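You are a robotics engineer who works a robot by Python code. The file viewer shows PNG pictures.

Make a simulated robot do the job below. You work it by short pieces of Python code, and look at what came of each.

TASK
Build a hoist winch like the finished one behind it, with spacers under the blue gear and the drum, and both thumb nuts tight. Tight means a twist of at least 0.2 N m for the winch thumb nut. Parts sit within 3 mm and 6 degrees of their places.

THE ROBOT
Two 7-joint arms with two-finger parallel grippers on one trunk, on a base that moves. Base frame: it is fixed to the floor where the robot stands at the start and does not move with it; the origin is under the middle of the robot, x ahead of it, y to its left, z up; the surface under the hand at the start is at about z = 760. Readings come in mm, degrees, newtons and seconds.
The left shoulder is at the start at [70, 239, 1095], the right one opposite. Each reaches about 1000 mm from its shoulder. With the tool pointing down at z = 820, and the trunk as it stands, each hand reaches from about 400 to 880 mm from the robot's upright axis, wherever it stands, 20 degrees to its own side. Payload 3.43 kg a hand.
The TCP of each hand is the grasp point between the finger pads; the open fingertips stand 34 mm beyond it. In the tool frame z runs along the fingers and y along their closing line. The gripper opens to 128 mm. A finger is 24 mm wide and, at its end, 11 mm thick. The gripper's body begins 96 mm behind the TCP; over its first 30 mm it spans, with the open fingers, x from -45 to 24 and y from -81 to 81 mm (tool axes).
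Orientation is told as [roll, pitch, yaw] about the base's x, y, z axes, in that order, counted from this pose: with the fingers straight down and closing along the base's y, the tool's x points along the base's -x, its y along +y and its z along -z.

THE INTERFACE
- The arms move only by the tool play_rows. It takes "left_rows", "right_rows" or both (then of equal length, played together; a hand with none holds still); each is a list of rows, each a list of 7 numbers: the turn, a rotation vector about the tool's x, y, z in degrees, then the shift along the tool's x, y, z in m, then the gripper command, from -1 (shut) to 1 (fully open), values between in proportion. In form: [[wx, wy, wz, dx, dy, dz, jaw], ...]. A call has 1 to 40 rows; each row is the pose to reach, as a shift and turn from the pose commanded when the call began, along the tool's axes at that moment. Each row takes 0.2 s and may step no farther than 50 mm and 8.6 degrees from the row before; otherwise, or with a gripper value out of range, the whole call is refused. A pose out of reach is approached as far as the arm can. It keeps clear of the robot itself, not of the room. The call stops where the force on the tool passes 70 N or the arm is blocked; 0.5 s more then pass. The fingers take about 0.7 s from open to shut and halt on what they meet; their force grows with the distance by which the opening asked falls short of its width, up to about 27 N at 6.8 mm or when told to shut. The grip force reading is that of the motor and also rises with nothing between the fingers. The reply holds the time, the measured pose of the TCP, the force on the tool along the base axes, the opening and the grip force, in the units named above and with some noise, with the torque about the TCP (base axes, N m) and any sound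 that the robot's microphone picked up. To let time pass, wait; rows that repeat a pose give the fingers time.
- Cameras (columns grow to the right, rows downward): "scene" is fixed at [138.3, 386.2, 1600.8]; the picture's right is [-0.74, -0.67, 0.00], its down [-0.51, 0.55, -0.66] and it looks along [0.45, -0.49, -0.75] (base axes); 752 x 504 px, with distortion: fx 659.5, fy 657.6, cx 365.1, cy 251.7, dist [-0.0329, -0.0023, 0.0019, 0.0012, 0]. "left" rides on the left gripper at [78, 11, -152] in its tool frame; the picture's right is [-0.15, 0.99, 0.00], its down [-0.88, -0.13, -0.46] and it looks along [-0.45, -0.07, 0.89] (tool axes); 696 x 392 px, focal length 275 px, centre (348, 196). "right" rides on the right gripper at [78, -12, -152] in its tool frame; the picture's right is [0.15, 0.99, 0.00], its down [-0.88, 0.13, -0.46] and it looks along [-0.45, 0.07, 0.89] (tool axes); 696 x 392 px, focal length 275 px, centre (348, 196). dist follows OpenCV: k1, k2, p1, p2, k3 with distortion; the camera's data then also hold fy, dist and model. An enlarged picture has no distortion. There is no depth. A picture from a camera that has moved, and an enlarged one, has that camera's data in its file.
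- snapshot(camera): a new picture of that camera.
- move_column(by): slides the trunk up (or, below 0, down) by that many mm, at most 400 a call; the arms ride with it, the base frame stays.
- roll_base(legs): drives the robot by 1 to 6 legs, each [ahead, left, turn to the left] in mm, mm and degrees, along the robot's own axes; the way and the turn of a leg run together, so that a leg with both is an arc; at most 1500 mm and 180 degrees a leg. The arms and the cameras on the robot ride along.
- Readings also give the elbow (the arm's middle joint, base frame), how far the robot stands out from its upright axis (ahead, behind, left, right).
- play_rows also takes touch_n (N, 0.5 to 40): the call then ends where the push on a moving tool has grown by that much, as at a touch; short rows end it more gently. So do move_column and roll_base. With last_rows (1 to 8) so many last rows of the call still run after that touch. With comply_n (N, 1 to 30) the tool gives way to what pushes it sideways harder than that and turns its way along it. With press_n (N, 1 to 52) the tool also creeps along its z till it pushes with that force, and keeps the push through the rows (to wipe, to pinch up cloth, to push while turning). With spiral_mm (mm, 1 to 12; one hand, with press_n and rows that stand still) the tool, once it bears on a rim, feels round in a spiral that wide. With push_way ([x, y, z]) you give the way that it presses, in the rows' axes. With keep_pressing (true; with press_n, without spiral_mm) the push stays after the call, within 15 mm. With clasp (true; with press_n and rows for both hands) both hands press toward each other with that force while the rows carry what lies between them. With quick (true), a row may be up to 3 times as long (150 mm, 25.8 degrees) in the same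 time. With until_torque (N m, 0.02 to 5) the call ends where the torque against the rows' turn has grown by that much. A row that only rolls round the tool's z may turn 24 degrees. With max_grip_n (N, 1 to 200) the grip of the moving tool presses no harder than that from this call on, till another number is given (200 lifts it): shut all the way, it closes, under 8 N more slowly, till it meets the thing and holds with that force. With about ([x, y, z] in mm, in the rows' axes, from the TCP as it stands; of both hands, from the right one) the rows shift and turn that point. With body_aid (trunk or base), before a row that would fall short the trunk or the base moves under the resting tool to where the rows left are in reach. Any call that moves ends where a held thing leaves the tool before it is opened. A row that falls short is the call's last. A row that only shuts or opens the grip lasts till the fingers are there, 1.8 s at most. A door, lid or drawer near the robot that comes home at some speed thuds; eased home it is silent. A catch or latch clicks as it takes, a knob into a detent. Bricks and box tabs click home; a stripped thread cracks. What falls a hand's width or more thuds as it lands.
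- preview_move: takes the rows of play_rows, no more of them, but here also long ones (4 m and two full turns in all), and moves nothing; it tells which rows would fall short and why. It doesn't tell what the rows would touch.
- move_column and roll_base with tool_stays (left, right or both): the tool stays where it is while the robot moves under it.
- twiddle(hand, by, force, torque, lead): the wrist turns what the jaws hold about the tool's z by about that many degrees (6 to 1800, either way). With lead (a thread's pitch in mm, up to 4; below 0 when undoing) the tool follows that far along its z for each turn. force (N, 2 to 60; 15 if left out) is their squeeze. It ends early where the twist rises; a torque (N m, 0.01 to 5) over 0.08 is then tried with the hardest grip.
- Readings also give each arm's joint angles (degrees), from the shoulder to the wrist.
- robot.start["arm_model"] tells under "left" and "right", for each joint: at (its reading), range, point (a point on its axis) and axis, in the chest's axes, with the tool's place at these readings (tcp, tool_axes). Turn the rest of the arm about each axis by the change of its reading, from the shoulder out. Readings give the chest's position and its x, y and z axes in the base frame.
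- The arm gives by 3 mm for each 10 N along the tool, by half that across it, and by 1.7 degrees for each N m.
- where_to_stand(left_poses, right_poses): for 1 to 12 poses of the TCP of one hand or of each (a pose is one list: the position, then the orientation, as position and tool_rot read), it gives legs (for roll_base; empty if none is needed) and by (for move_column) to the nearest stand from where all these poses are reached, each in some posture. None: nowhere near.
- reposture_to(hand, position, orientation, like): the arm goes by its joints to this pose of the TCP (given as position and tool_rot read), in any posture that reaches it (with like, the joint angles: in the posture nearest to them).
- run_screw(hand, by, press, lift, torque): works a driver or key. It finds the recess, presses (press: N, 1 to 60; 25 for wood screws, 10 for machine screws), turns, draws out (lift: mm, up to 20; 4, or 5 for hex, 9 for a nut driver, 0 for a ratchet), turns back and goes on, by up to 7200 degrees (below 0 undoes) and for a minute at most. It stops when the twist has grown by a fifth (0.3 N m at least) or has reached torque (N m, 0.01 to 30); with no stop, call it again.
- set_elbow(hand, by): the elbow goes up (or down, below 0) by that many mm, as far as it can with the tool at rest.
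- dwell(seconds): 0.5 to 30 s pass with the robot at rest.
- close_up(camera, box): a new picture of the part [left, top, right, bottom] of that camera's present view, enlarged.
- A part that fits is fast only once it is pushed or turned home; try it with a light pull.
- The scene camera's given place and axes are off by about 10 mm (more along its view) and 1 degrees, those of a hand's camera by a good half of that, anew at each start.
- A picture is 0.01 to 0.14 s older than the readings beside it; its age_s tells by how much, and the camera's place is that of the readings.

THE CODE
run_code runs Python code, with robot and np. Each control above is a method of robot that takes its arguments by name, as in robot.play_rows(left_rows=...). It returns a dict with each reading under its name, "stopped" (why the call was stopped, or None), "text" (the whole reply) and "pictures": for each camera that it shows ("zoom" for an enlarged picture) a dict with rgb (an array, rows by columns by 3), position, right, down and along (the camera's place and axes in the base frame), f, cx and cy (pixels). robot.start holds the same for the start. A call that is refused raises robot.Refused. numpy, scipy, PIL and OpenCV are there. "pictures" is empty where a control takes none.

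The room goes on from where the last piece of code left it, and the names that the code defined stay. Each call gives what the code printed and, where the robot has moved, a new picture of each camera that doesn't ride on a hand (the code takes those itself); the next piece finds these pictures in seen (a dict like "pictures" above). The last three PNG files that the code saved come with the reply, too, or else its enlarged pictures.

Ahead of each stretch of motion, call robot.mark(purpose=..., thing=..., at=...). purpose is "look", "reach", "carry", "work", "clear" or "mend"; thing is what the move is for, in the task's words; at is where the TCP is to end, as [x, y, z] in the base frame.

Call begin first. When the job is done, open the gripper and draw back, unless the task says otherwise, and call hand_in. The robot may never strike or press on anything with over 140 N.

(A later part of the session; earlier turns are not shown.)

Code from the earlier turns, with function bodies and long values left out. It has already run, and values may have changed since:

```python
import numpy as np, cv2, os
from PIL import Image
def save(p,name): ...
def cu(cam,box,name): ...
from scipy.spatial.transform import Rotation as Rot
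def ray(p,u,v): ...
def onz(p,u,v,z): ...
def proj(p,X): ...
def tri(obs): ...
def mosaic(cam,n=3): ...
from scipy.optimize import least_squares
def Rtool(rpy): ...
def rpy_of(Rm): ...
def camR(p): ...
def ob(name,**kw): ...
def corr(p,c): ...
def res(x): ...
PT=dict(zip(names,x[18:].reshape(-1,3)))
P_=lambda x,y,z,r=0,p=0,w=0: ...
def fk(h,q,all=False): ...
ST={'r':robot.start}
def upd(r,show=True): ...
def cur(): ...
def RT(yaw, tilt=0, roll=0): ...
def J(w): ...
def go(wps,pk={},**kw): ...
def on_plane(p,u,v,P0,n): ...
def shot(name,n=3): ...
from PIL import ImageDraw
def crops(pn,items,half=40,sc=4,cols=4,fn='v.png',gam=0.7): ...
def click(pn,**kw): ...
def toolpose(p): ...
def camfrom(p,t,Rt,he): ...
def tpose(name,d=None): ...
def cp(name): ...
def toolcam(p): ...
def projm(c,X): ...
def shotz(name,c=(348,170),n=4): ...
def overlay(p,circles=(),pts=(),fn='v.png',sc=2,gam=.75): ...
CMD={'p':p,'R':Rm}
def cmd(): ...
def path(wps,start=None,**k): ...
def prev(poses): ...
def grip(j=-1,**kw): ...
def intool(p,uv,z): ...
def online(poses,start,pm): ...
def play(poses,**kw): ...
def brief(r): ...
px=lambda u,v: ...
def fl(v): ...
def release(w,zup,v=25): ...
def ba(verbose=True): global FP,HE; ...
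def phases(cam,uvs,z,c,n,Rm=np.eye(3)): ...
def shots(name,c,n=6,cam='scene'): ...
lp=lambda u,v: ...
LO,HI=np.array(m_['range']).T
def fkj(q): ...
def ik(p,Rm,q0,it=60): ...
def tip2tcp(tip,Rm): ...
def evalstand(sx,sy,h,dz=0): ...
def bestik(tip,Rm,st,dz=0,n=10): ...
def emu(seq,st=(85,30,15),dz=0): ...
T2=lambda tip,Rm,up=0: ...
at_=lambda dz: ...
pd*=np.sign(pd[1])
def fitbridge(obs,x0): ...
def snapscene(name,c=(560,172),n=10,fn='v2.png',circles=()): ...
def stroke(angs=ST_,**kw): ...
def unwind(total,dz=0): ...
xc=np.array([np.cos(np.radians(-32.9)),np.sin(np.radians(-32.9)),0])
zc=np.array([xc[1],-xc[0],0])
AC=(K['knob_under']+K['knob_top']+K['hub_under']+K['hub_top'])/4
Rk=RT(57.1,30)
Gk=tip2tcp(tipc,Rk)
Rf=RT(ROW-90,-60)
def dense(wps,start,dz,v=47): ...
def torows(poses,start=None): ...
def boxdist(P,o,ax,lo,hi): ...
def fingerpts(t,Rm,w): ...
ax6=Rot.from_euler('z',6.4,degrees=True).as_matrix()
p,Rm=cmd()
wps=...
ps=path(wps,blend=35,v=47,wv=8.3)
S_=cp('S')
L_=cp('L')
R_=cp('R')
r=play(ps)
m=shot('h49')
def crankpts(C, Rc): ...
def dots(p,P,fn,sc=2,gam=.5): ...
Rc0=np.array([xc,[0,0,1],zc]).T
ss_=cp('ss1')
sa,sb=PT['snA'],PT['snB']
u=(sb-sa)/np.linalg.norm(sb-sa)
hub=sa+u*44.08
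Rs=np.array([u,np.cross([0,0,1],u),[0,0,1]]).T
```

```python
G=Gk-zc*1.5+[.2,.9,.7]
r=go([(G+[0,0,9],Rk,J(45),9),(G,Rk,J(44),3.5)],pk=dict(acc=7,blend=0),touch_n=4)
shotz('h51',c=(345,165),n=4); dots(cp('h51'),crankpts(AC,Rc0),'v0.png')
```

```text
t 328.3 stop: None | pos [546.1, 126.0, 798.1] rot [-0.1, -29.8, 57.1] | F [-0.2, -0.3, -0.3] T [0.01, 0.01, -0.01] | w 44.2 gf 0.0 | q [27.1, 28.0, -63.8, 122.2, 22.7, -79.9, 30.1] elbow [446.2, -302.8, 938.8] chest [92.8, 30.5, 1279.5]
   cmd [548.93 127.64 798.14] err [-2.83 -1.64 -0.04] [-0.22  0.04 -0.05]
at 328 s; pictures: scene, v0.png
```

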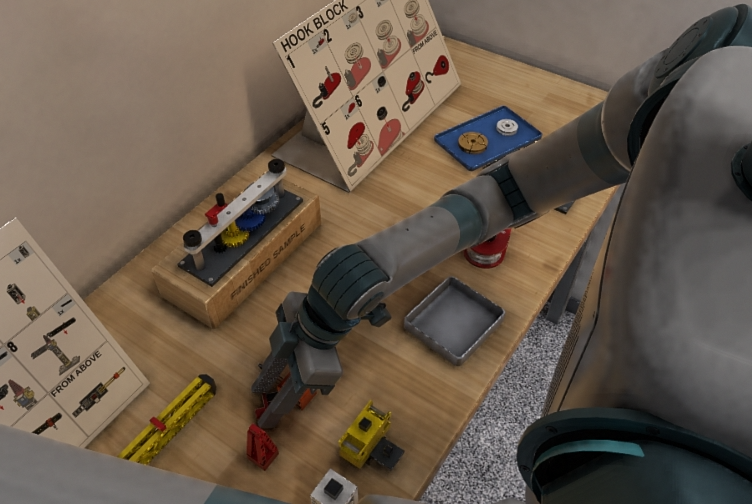

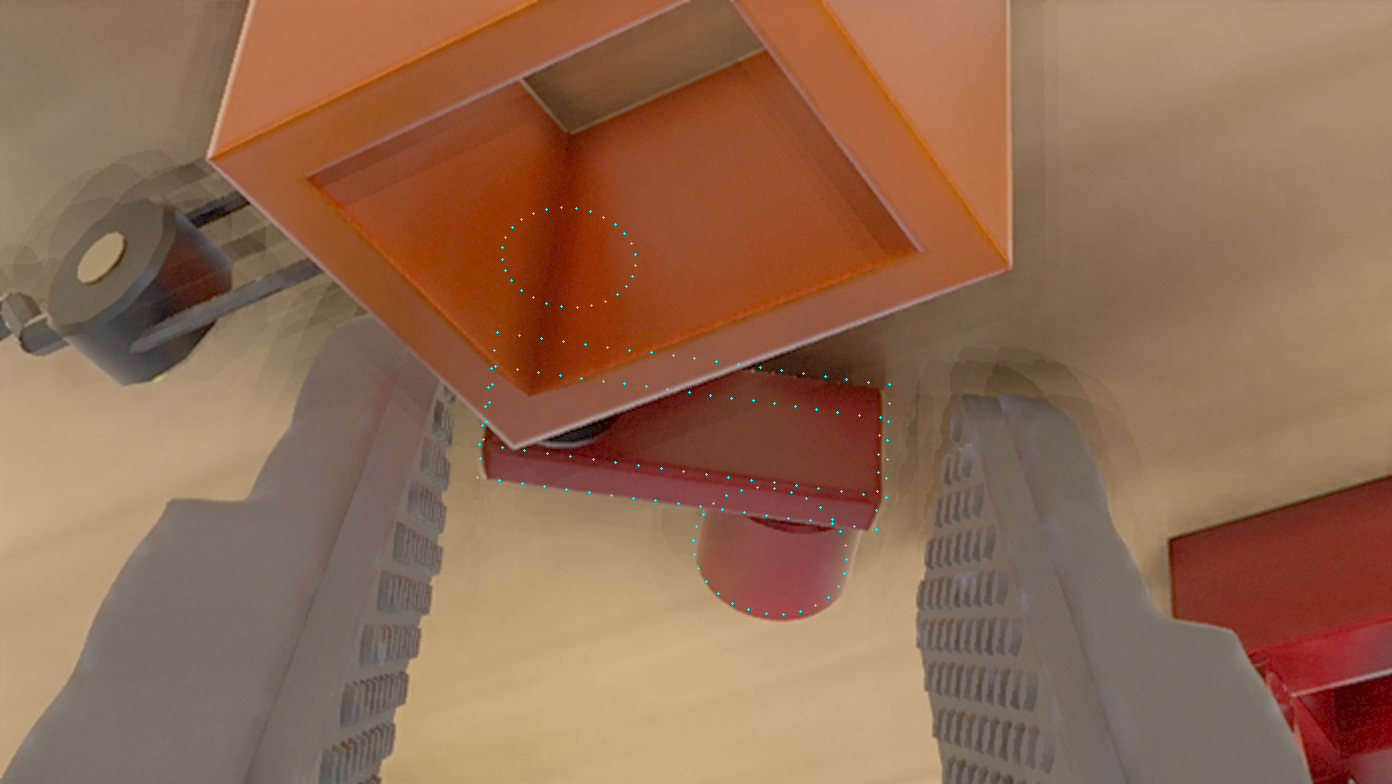

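```python
r=grip(); assert 32<r['right_grip_width']<38
t_g,R_g=cur()
shotz('h52',c=(345,165),n=4); dots(cp('h52'),crankpts(AC,Rc0),'v0.png')
def simpath(ps):
    r=ST['r']; q=np.array(r['right_joint angles'],float); o=np.array(r['chest position']); Cx=np.array(r['chest axes']).T; out=[]
    for p,Rm,_ in ps:
        pl=Cx.T@(p-o); Rl=Cx.T@Rm
        for k in range(12):
            a,Ra,Jm,pt=fkj(q); e=np.r_[pl-a,300*cv2.Rodrigues(Rl@Ra.T)[0].ravel()]
            W=np.diag(np.where((q<=LO+1)|(q>=HI-1),.02,1.)); q=np.clip(q+np.degrees(W@Jm.T@np.linalg.solve(Jm@W@Jm.T+25*np.eye(6),e)),LO,HI)
        out.append(np.r_[Cx@pt[3]+o,Cx@pt[5]+o,q])
    return np.array(out)
p,Rm=cmd()
SH=np.array([*PT['stub'][:2],847.0]); ACf=SH-np.r_[pd,0]*10
Gf=ACf-Rf@(R_g.T@(AC-t_g)); print(Gf)
wps=[(p-zc*2+[0,0,35],Rk,-1,18),(p+[5,0,125],Rk,-1),((600,-50,945),RT(40,10),-1),((600,-200,955),RT(25,-15),-1),((555,-400,945),RT(12,-40),-1),(Gf+[0,0,65],Rf,-1),(Gf+[0,0,28],Rf,-1,12)]
ps=path(wps,blend=35,v=42); print(len(ps),prev(ps)); print(simpath(ps)[::2].round())
```

```text
t 329.2 stop: None | pos [547.3, 127.0, 797.9] rot [-0.1, -29.8, 57.1] | F [0.6, -0.3, 0.5] T [0.0, -0.01, -0.01] | w 34.4 gf 26.6 | q [27.2, 27.9, -63.7, 122.1, 22.9, -80.0, 30.0] elbow [448.0, -300.7, 938.2] chest [92.8, 30.5, 1279.5]
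    right_mean force : [-0.02, -0.13, -0.14]
   cmd [548.93 127.64 798.14] err [-1.63 -0.64 -0.24] [-0.22  0.04 -0.05]
[ 499.72 -543.82  857.97]
27 every row is in reach
[[ 453. -300.  940.  485.   29. 1011.   28.   28.  -63.  122.   24.  -80.   30.]
 [ 468. -293.  949.  486.   30. 1048.   31.   27.  -62.  126.   27.  -86.   31.]
 [ 499. -279.  970.  491.   26. 1117.   36.   26.  -58.  132.   34.  -95.   34.]
 [ 511. -314.  995.  519.  -14. 1151.   38.   32.  -52.  134.   44. -103.   38.]
 [ 512. -362. 1023.  556.  -61. 1172.   39.   39.  -46.  133.   55. -109.   41.]
 [ 505. -404. 1049.  597. -107. 1184.   39.   45.  -41.  129.   66. -114.   43.]
 [ 499. -452. 1098.  642. -158. 1185.   43.   54.  -45.  122.   79. -115.   45.]
 [ 471. -497. 1133.  671. -227. 1171.   42.   62.  -46.  116.   87. -115.   42.]
 [ 441. -532. 1167.  691. -305. 1148.   41.   70.  -49.  108.   92. -115.   35.]
 [ 422. -552. 1201.  704. -386. 1116.   45.   76.  -62.   99.   96. -115.   27.]
 [ 418. -559. 1224.  706. -465. 1074.   58.   79.  -84.   88.   99. -115.   16.]
 [ 424. -556. 1228.  704. -514. 1043.   66.   79.  -99.   79.  100. -115.    8.]
 [ 428. -552. 1216.  703. -522. 1022.   61.   77.  -96.   76.   99. -114.    6.]
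 [ 431. -548. 1204.  703. -522. 1004.   56.   76.  -93.   74.   98. -113.    5.]]
at 329 s; pictures: scene, v0.png
```

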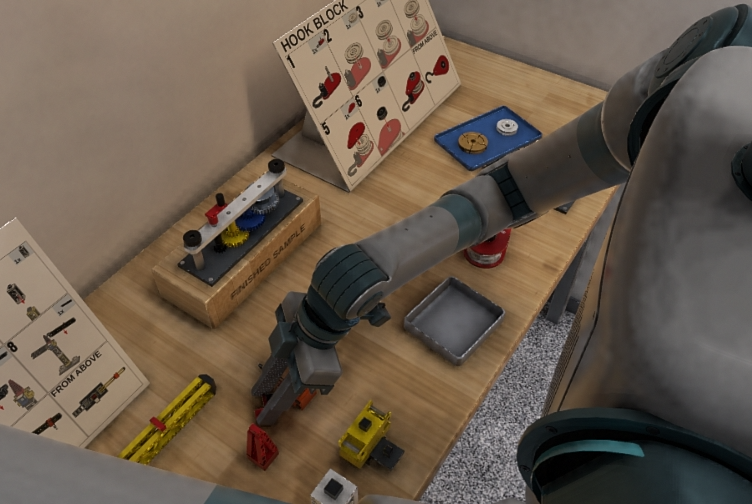

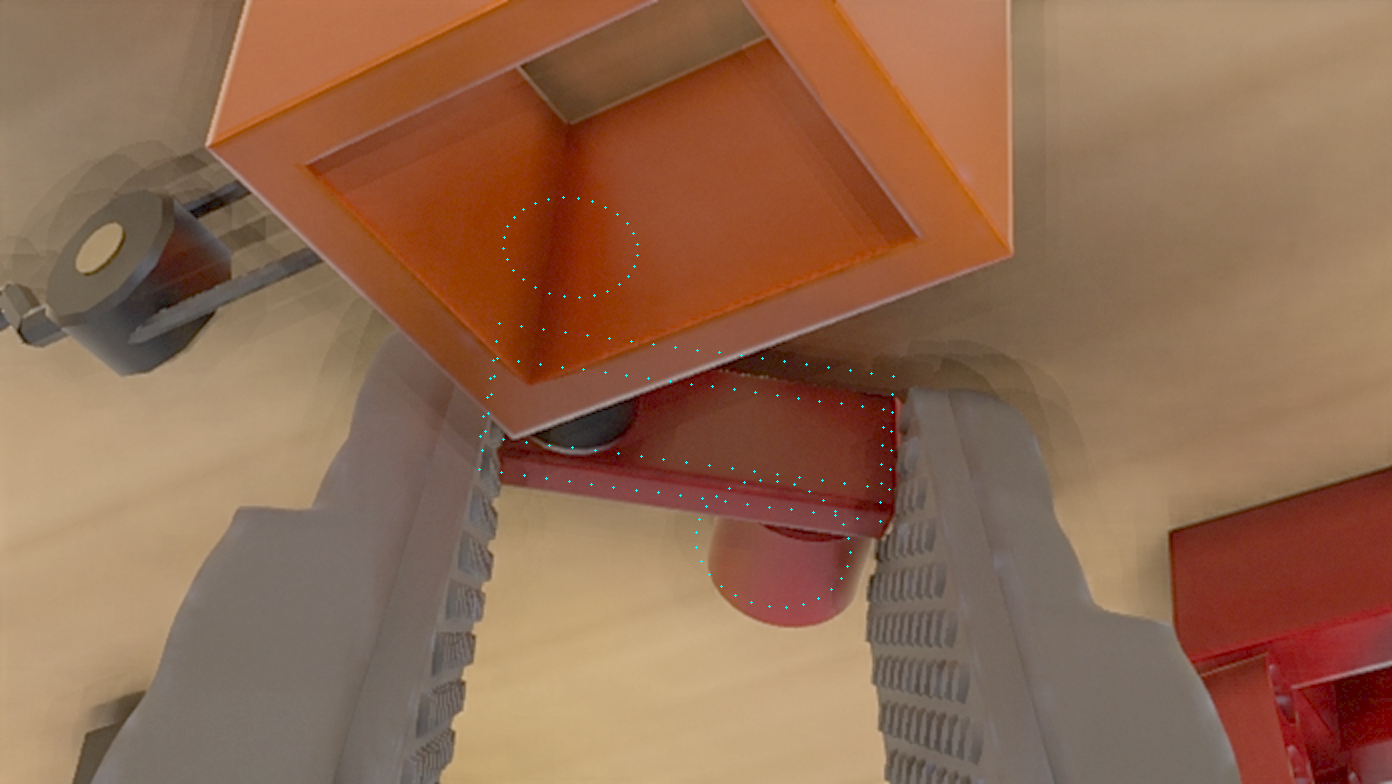

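```python
robot.mark(purpose='carry',thing='crank',at=fl(Gf))
wps=[(p-zc*2+[0,0,35],Rk,-1,18),(p+[5,0,120],Rk,-1),((600,-50,935),RT(40,14),-1),((600,-220,940),RT(25,-10),-1),((555,-410,935),RT(12,-38),-1),(Gf+[0,0,60],Rf,-1),(Gf+[0,0,26],Rf,-1,12)]
r=go(wps,pk=dict(blend=35,v=42))
m=shot('h53'); Image.fromarray(m['rgb']).resize((1392,784),Image.LANCZOS).save('v.png')
shots('s23',(572,150),n=6); overlay(cp('s23'),fn='v2.png',gam=.6)
```

```text
t 335.3 stop: None | pos [499.0, -545.3, 883.4] rot [0.1, 60.1, 6.5] | F [0.3, 0.5, -0.1] T [-0.02, 0.0, 0.03] | w 34.4 gf 26.7 | q [59.5, 76.8, -97.0, 75.4, 98.9, -112.3, 5.7] elbow [427.4, -551.5, 1207.9] chest [93.6, 29.6, 1275.2]
   cmd [ 499.72 -543.82  883.97] err [-0.72 -1.48 -0.57] [0.04 0.1  0.18]
at 335 s; pictures: scene, v.png, v2.png
```

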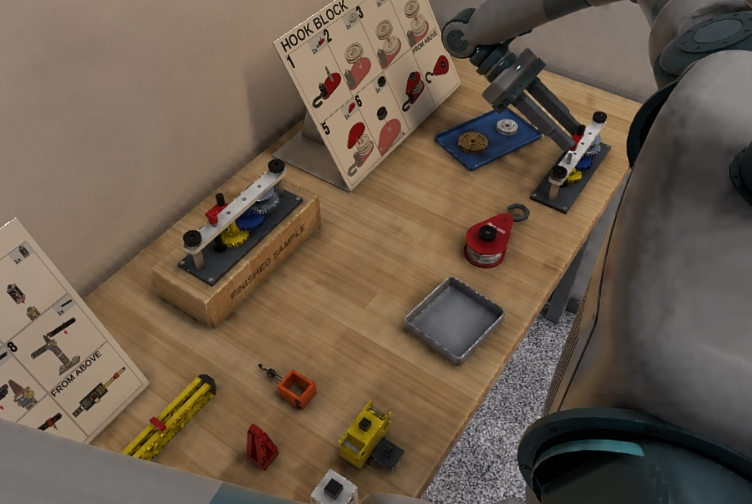

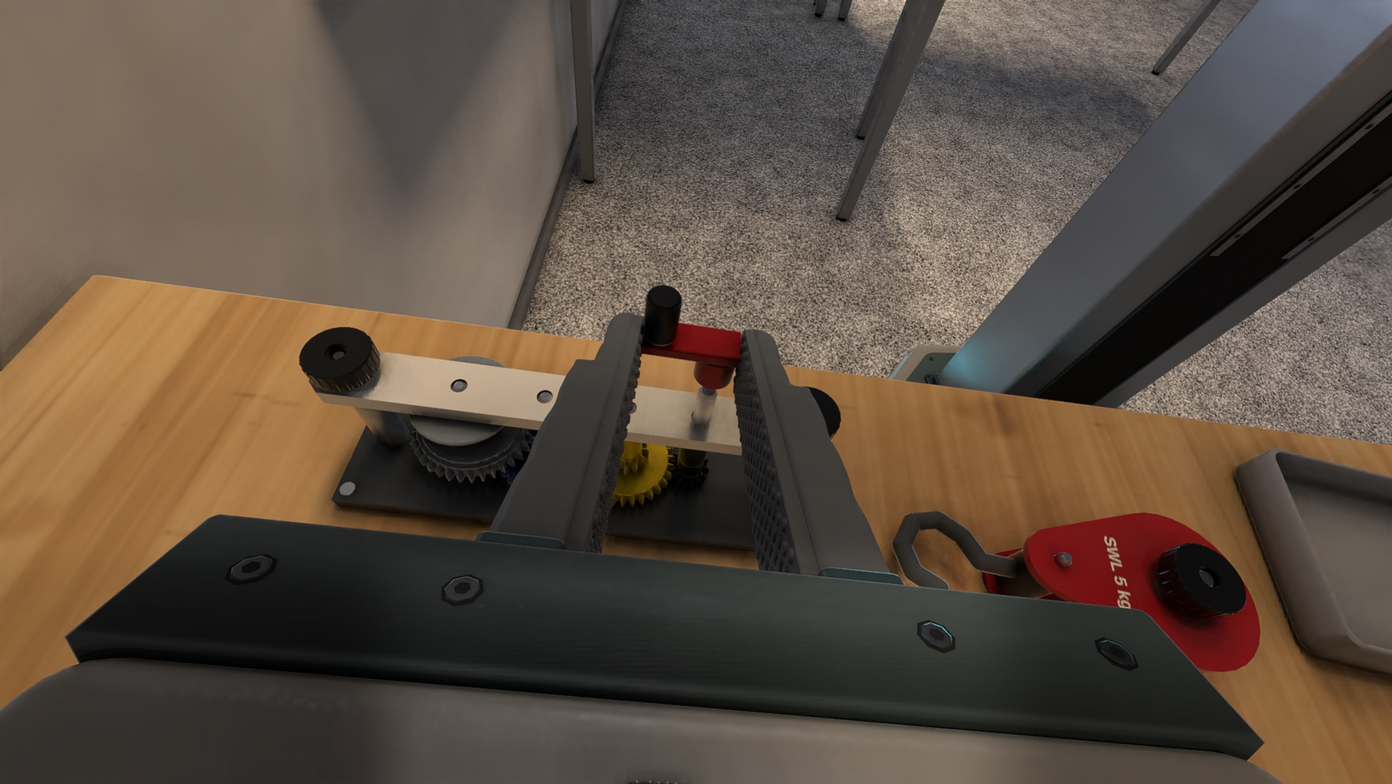

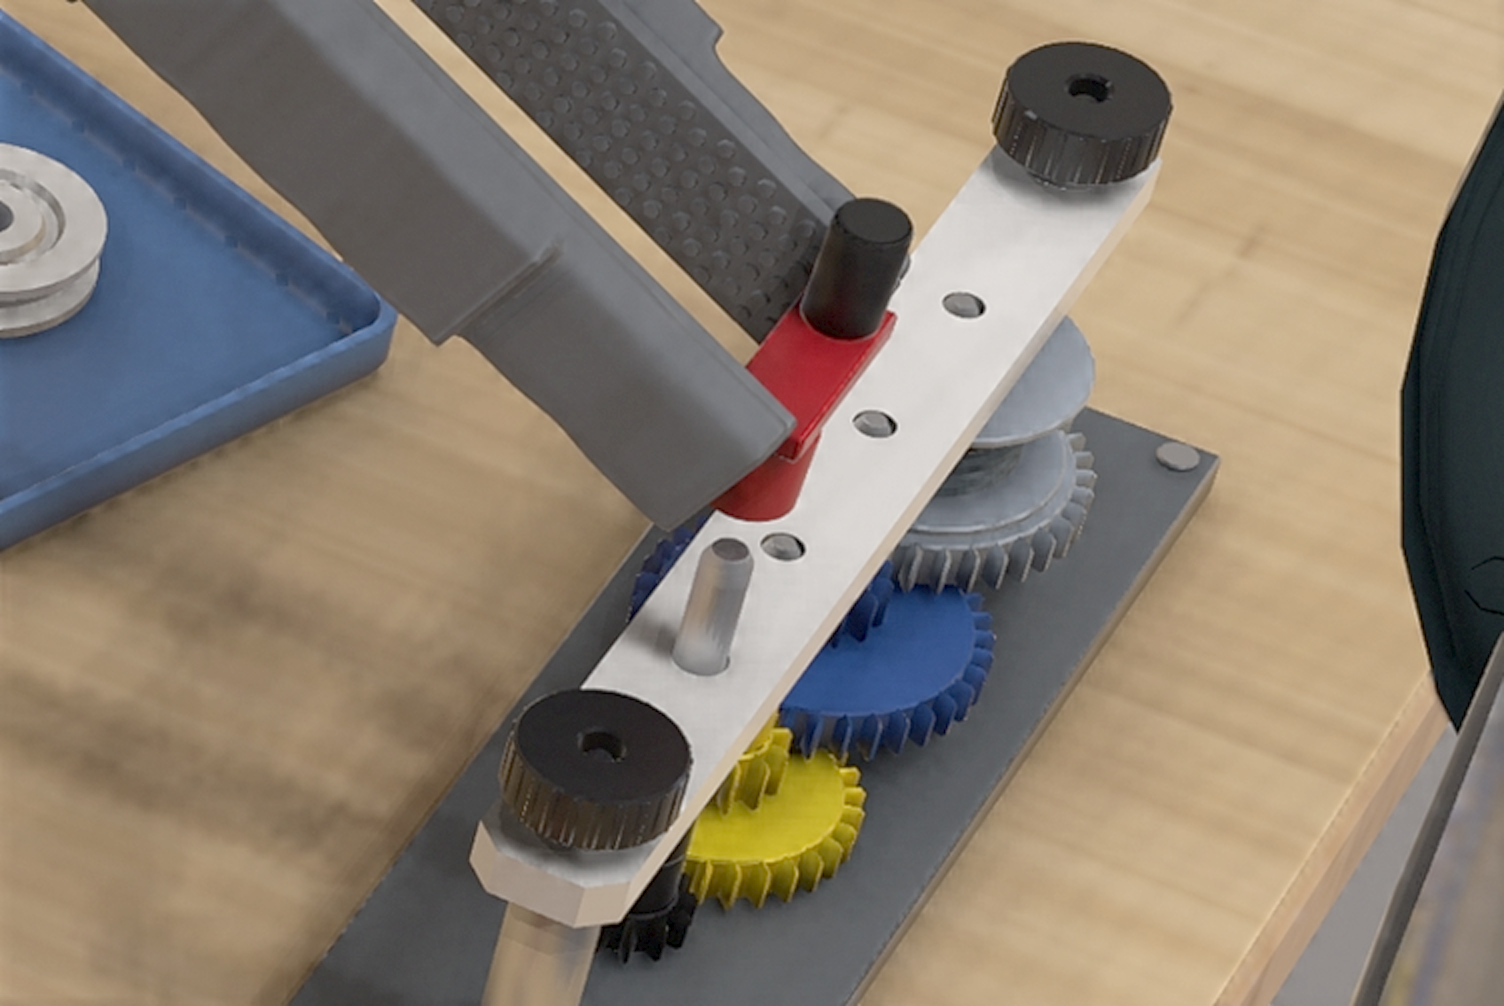

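```python
crops('h53',['pinD','pinB','sc3','hb1',('shaft',[*PT['stub'][:2],844.7])],half=30,sc=5,cols=5,fn='v0.png',gam=.6)
shotz('h54',c=(345,178),n=5); 
t,Rt=tpose('h53'); Cn=t+Rt@(R_g.T@(AC-t_g)); Rcn=Rt@R_g.T@Rc0
dots(cp('h54'),crankpts(Cn,Rcn),'v1.png',gam=.55)
shots('s24',(577,145),n=12); dots(cp('s24'),crankpts(Cn,Rcn),'v2.png',gam=.55)
```

```text
at 335 s; pictures: v0.png, v1.png, v2.png
```

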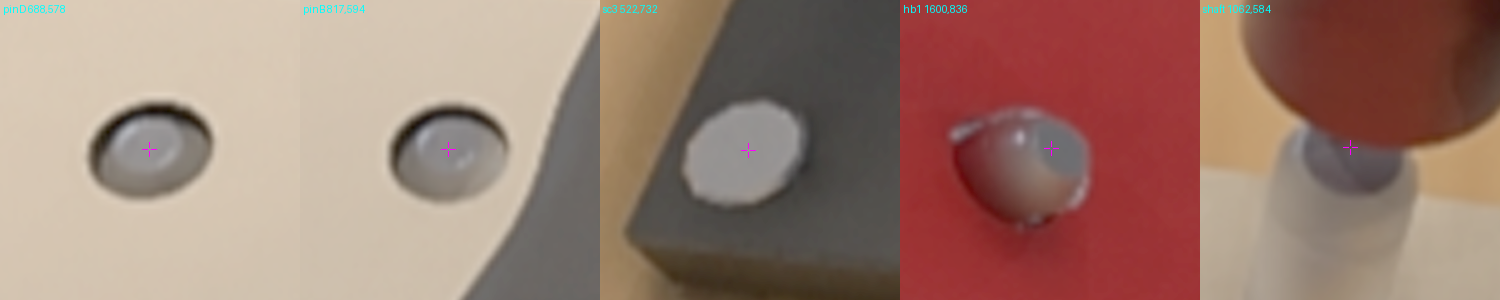

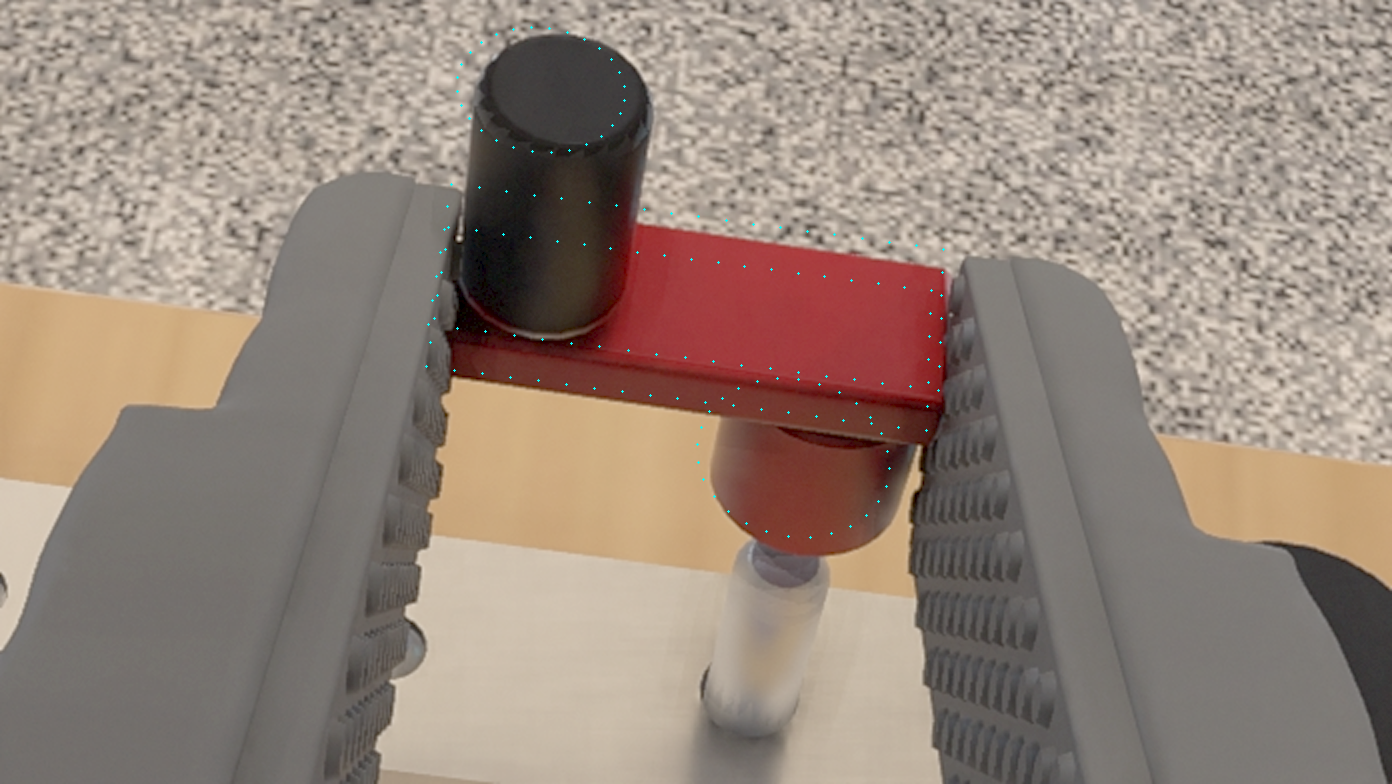

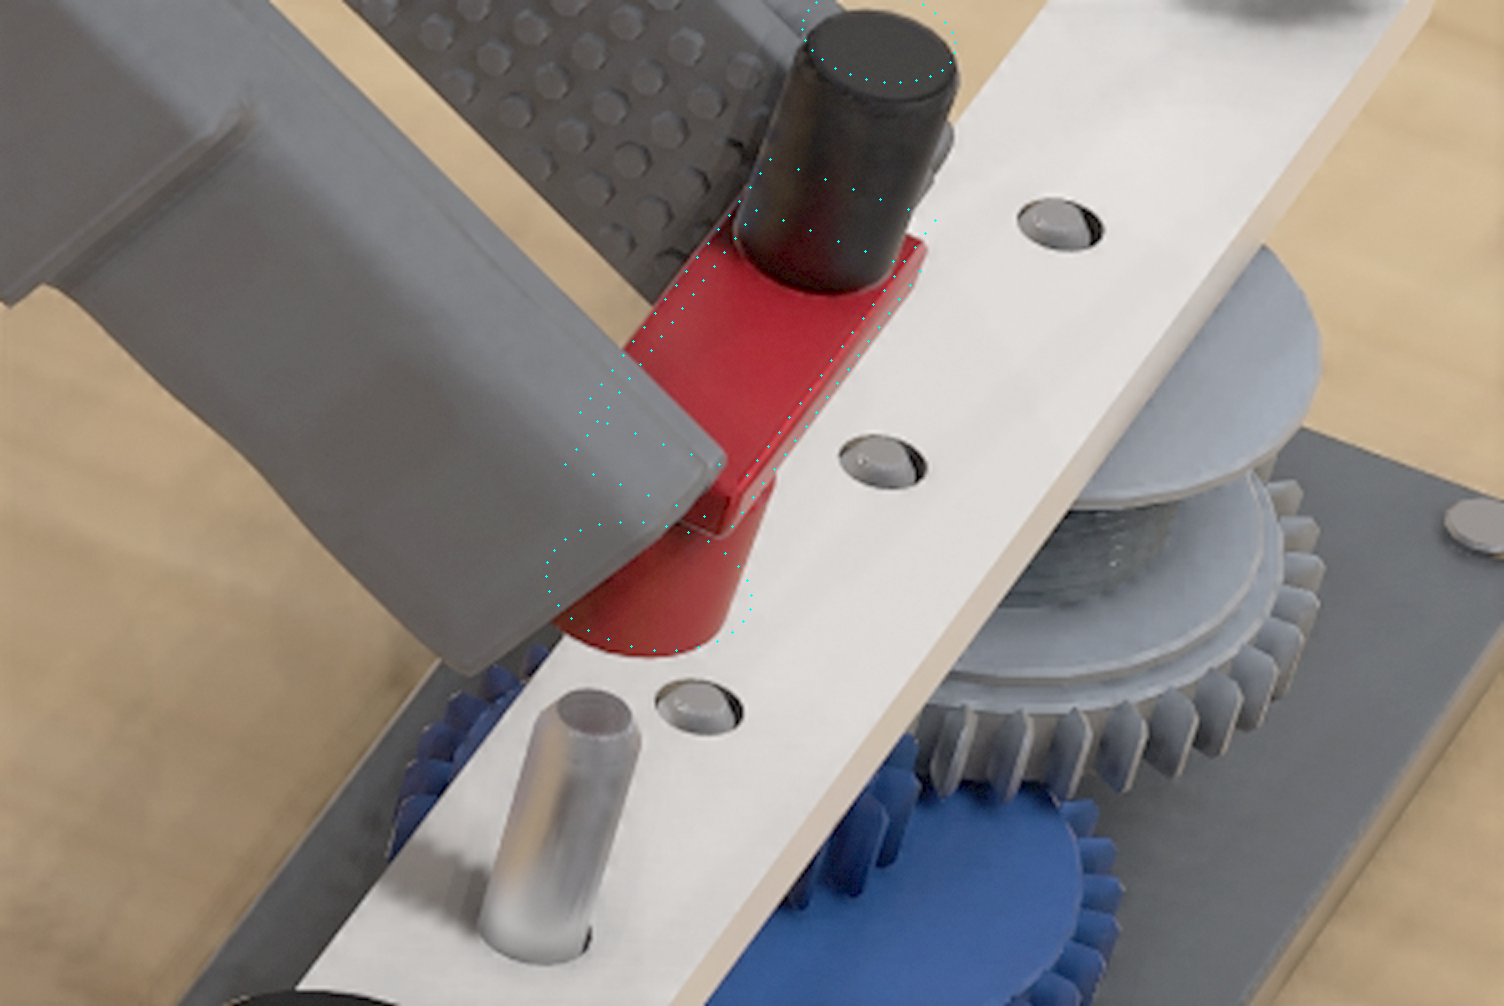

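```python
ch,cs=cp('h54'),cp('s24')
th=np.linspace(0,2*np.pi,240); ln=np.linspace(-19,19,200)
def curves(x):
    Rm=Rot.from_rotvec(np.radians(x[3:6])).as_matrix()@Rcn; C=Cn+x[:3]; rh,rk,zh,zk,xh,xk,wy,tz=x[6:]
    W=lambda a,b,c:C+np.c_[a+0*b+0*c,b+0*a+0*c,c+0*a+0*b]@Rm.T
    return dict(hub=W(xh+rh*np.cos(th),rh*np.sin(th),zh+0*th),kb=W(xk+rk*np.cos(th),rk*np.sin(th),tz+0*th),kt=W(np.array([xk]),np.array([0.]),np.array([zk])),
      tp=W(ln,wy+0*ln,tz+0*ln),tm=W(ln,-wy+0*ln,tz+0*ln),bp=W(ln,wy+0*ln,-tz+0*ln),bm=W(ln,-wy+0*ln,-tz+0*ln),hc=W(np.array([xh]),np.array([0.]),np.array([zh]))),Rm
E=[(ch,'kt',(562,91)),(cs,'kt',(881,54))]+[(ch,'kb',u) for u in [(548,337),(463,275),(628,283),(500,325),(600,322)]]+[(ch,'hub',u) for u in [(711,472),(745,531),(812,555),(870,538),(896,503)]]+\
  [(ch,'tm',u) for u in [(645,224),(940,269)]]+[(ch,'tp',u) for u in [(640,363),(935,404)]]+[(ch,'bp',u) for u in [(458,376),(925,443)]]+\
  [(cs,'kb',u) for u in [(736,238),(820,293),(888,268)]]+[(cs,'hub',u) for u in [(556,622),(600,649),(650,657),(700,645),(721,626)]]+[(cs,'tm',u) for u in [(918,248),(735,495)]]+[(cs,'tp',u) for u in [(728,213),(626,348)]]+[(cs,'bm',(724,536))]
pri=np.array([7.2,5.7,-16,20.4,-10.3,11.7,6.3,2.3])
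def f(x):
    cv,_=curves(x); r=[]
    for c,k,u in E:
        P=projm(c,cv[k]); u=np.array(px(*u)); s=8/ (c['f']/np.linalg.norm(cv[k][0]-c['position']))
        if len(P)==1: r+=list((P[0]-u)*s)
        else:
            i=np.argmin(np.linalg.norm(P-u,axis=1)); i=min(i,len(P)-2); d=P[i+1]-P[i]; r.append(np.cross(np.r_[d/np.linalg.norm(d),0],np.r_[u-P[i],0])[2]*s)
    return np.r_[r,(x[6:]-pri)/.4]
s=least_squares(f,np.r_[np.zeros(6),pri],diff_step=None); cv,Rm_=curves(s.x); print(s.x,s.fun.round(1))
hc=cv['hc'][0]; shaft,e=tri([(ch,*px(785,560)),(cs,*px(593,712))]); print('hub bottom',hc,'axis',Rm_[:,2].round(4),np.degrees(np.arccos(Rm_[2,2])),'arm dir',np.degrees(np.arctan2(Rm_[1,0],Rm_[0,0])),'shaft',shaft,e,PT['stub'])
dots(cs,np.concatenate([v[::6] for v in cv.values()]),'v2.png',gam=.55); dots(ch,np.concatenate([v[::6] for v in cv.values()]),'v1.png',gam=.55)
```

```text
[  0.33   0.95  -0.74  -0.5   -3.06  -0.45   7.41   5.72 -15.86  20.55 -10.27  11.67   6.6    2.26] [ 1.7 -1.2 -1.2  1.   0.3 -1.2  3.9 -0.   0.6 -1.3  0.7  1.8  0.6 -0.  -1.  -1.7 -1.4 -0.5  0.2  0.2 -2.  -3.   0.7 -2.2 -0.   0.2  0.1  0.4 -0.3  0.7  0.2
  0.6  1.5  0.5  0.   0.3  0.4  0.1 -0.1  0.7 -0.1]
hub bottom [ 468.54 -538.43  855.79] axis [-0.05  0.01  1.  ] 3.0978857095119845 arm dir -84.08868606745193 shaft [ 468.45 -538.31  843.95] [0.1, 0.1] [ 468.59 -538.46  783.83]
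at 335 s; pictures: v2.png, v1.png
```

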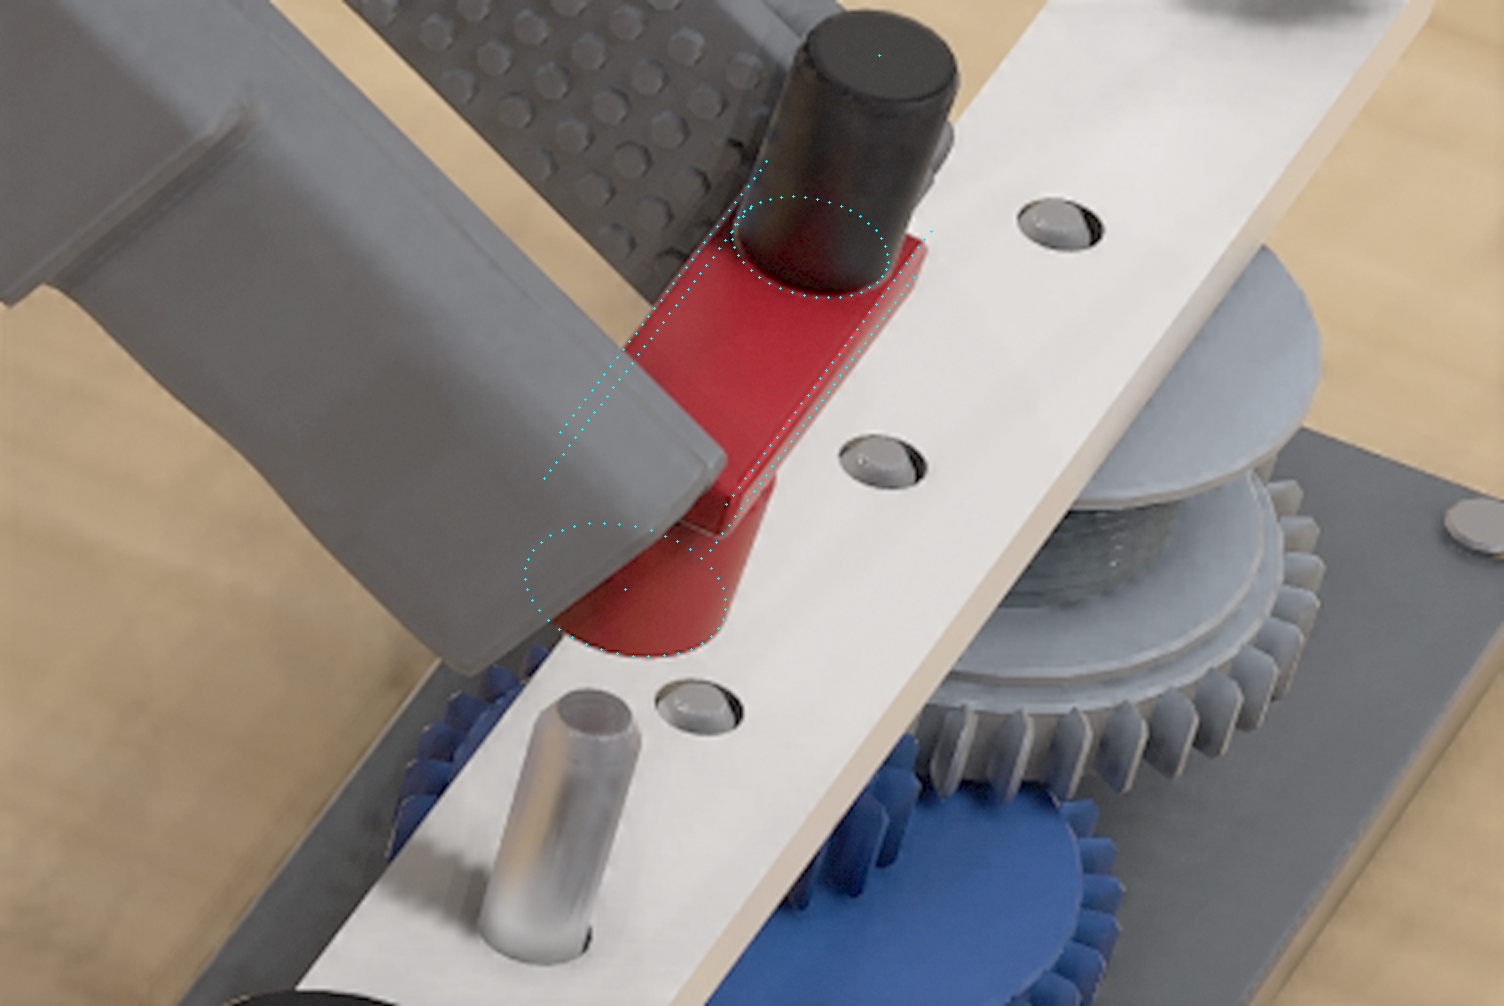

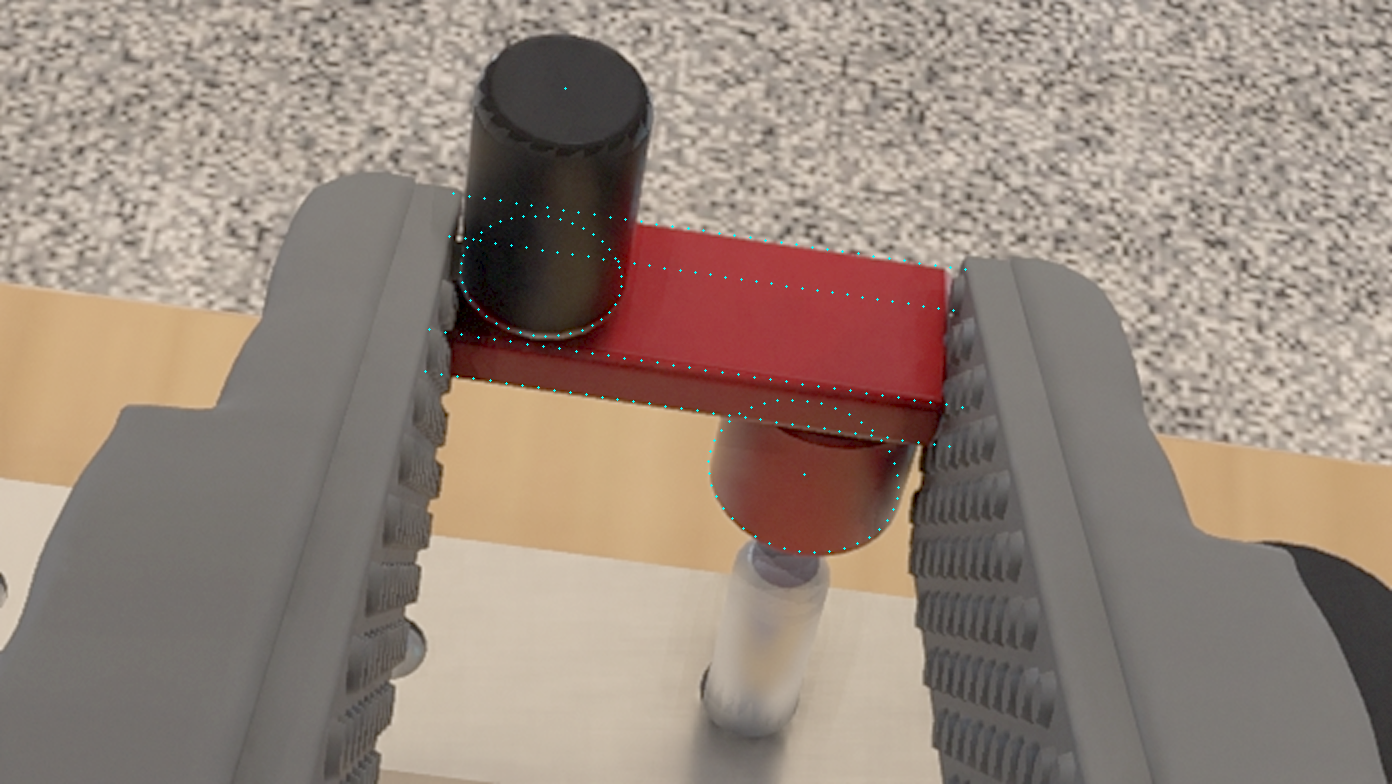

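```python
p,Rm=cmd(); t,Rt=tpose('h54'); hb=Rt.T@(hc-t); h0=p+Rm@hb
ax_=np.cross(Rm_[:,2],[0,0,1]); Rfix=Rot.from_rotvec(ax_*.95).as_matrix(); Rn=Rfix@Rm; print(rpy_of(Rn))
h1=h0+np.r_[(shaft-hc)[:2],846.5-hc[2]]
r=go([(h1-Rn@hb,Rn,-1,3)],pk=dict(acc=4,blend=0,v=6,wv=1.0))
shotz('h55',c=(345,178),n=5); shots('s25',(575,150),n=12)
t2,Rt2=tpose('h55'); T_=lambda X:(X-t)@Rt@Rt2.T+t2
MP=np.concatenate([v[::6] for v in cv.values()])
circ=lambda c,r_:np.array(c)+r_*np.c_[np.cos(th),np.sin(th),0*th][::10]
dots(cp('h55'),np.r_[T_(MP),circ(shaft,2.7),circ([*shaft[:2],823.5],4)],'v1.png',gam=.55); dots(cp('s25'),np.r_[T_(MP),circ(shaft,2.7),circ([*shaft[:2],823.5],4)],'v2.png',gam=.55)
print(T_(hc),shaft)
```

```text
[ 1.61 62.84  7.65]
t 337.0 stop: None | pos [500.4, -544.3, 874.2] rot [1.2, 62.3, 7.5] | F [0.4, -0.3, -0.5] T [-0.01, 0.01, 0.02] | w 34.4 gf 27.2 | q [58.3, 74.5, -97.6, 71.7, 99.4, -113.1, 3.8] elbow [439.8, -539.7, 1192.0] chest [93.6, 29.6, 1275.2]
   cmd [ 501.   -543.9   873.08] err [-0.6  -0.4   1.12] [-0.12 -0.56  0.22]
[ 469.15 -538.31  847.44] [ 468.45 -538.31  843.95]
at 337 s; pictures: scene, v1.png, v2.png
```

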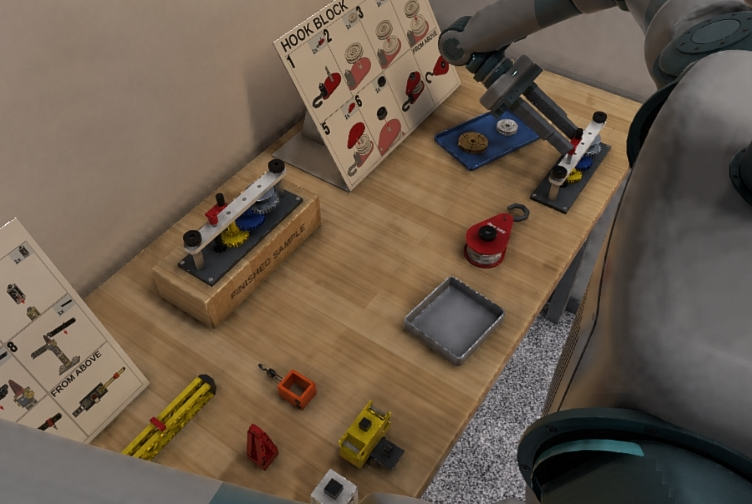

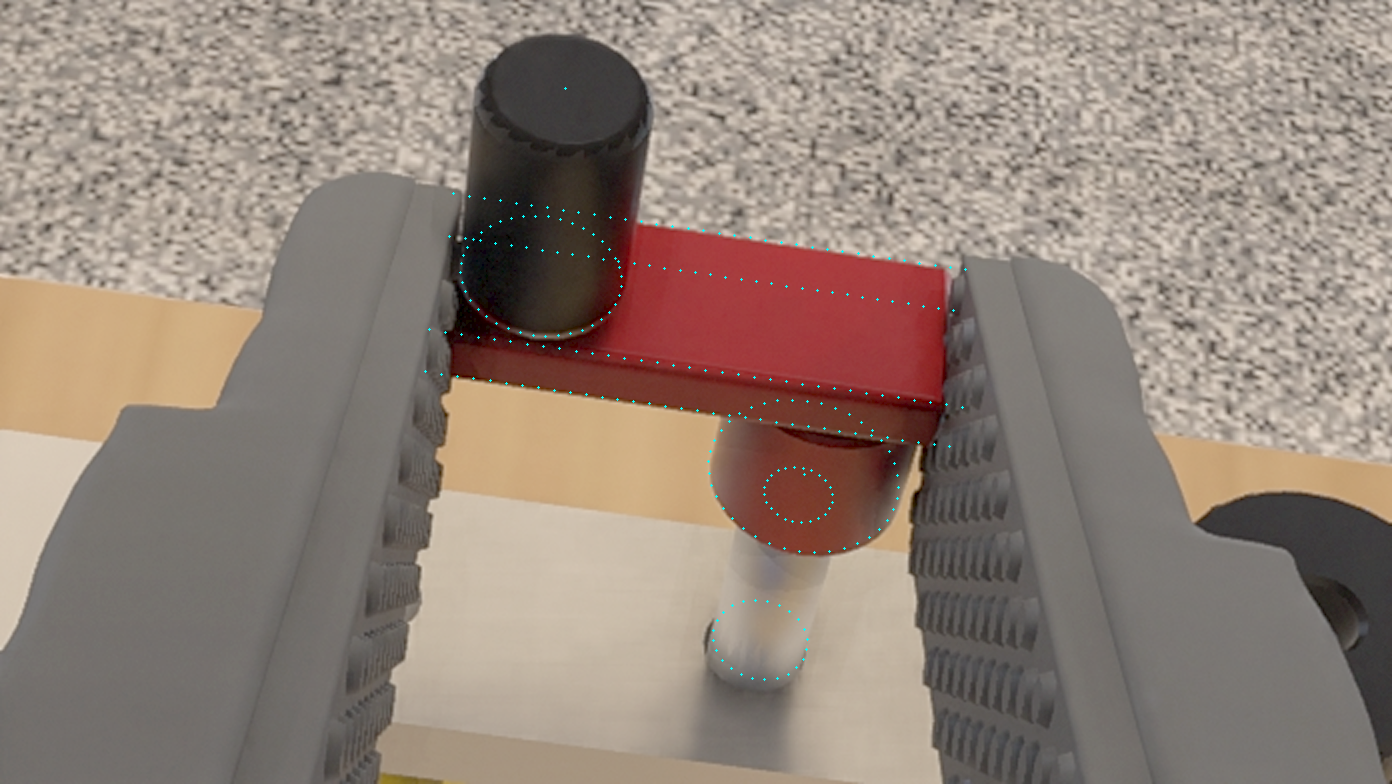

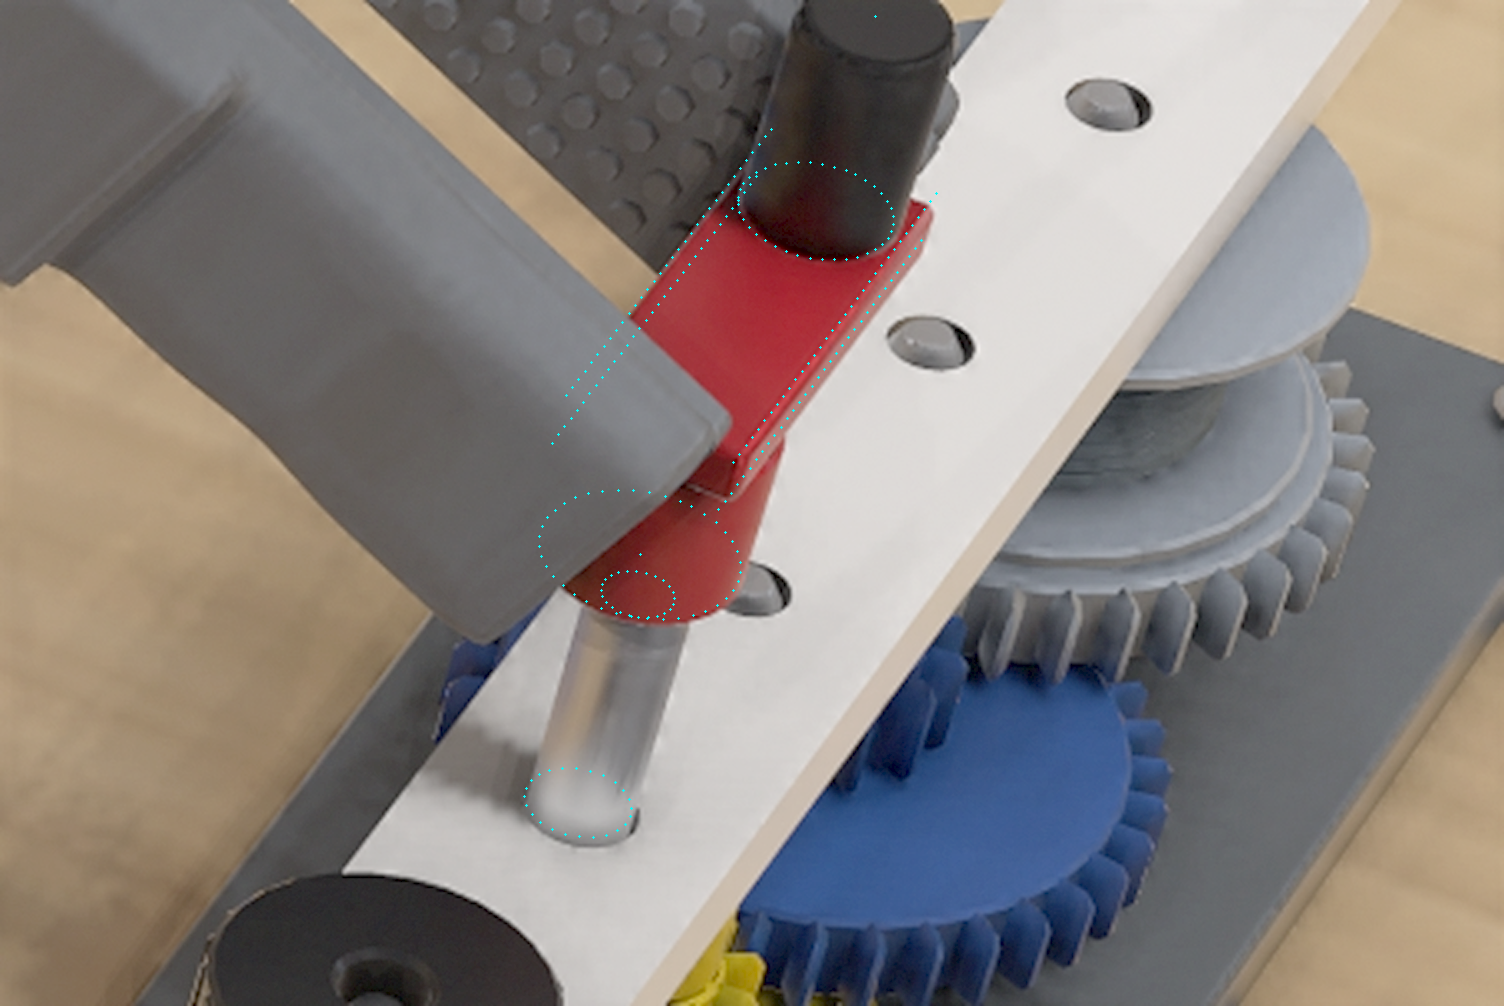

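```python
import inspect
print(cmd()); print(cur()); print(hb, shaft)
shots('c1',(575,150),8)
shotz('c2',(348,250),3)
```

```text
(array([ 501.  , -543.9 ,  873.08]), array([[-0.45, -0.11, -0.89],
       [-0.06,  0.99, -0.09],
       [ 0.89,  0.01, -0.46]]))
(array([ 500.4, -544.3,  874.2]), array([[-0.46, -0.11, -0.88],
       [-0.06,  0.99, -0.09],
       [ 0.89,  0.01, -0.46]]))
[-9.5   9.66 38.91] [ 468.45 -538.31  843.95]
at 337 s; pictures: 587_zoom.png, 588_zoom.png
```

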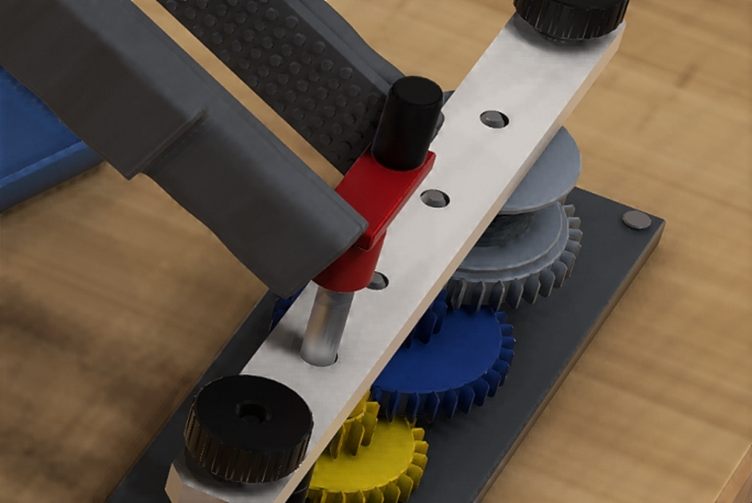

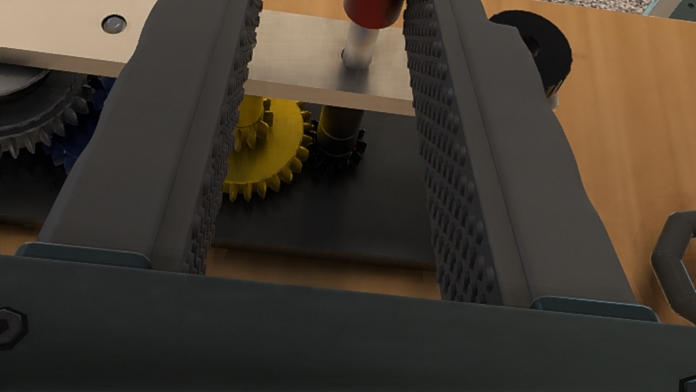

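```python
shotz('c2',(360,180),6)
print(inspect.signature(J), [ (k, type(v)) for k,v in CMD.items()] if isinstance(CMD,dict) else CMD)
import dis
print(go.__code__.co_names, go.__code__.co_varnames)
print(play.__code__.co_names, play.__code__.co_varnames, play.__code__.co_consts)
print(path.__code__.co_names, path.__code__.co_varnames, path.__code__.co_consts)
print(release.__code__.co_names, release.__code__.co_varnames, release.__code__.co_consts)
```

```text
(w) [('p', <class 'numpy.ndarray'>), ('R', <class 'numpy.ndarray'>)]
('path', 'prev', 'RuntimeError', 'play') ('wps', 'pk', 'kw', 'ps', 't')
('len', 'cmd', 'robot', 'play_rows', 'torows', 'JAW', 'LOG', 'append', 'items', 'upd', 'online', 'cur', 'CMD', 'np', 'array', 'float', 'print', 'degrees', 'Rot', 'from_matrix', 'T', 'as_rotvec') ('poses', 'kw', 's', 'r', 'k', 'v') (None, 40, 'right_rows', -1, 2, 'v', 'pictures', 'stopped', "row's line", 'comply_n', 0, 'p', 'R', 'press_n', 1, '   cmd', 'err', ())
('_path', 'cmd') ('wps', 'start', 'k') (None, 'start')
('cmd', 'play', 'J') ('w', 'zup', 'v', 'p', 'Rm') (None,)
at 337 s; pictures: 589_zoom.png
```

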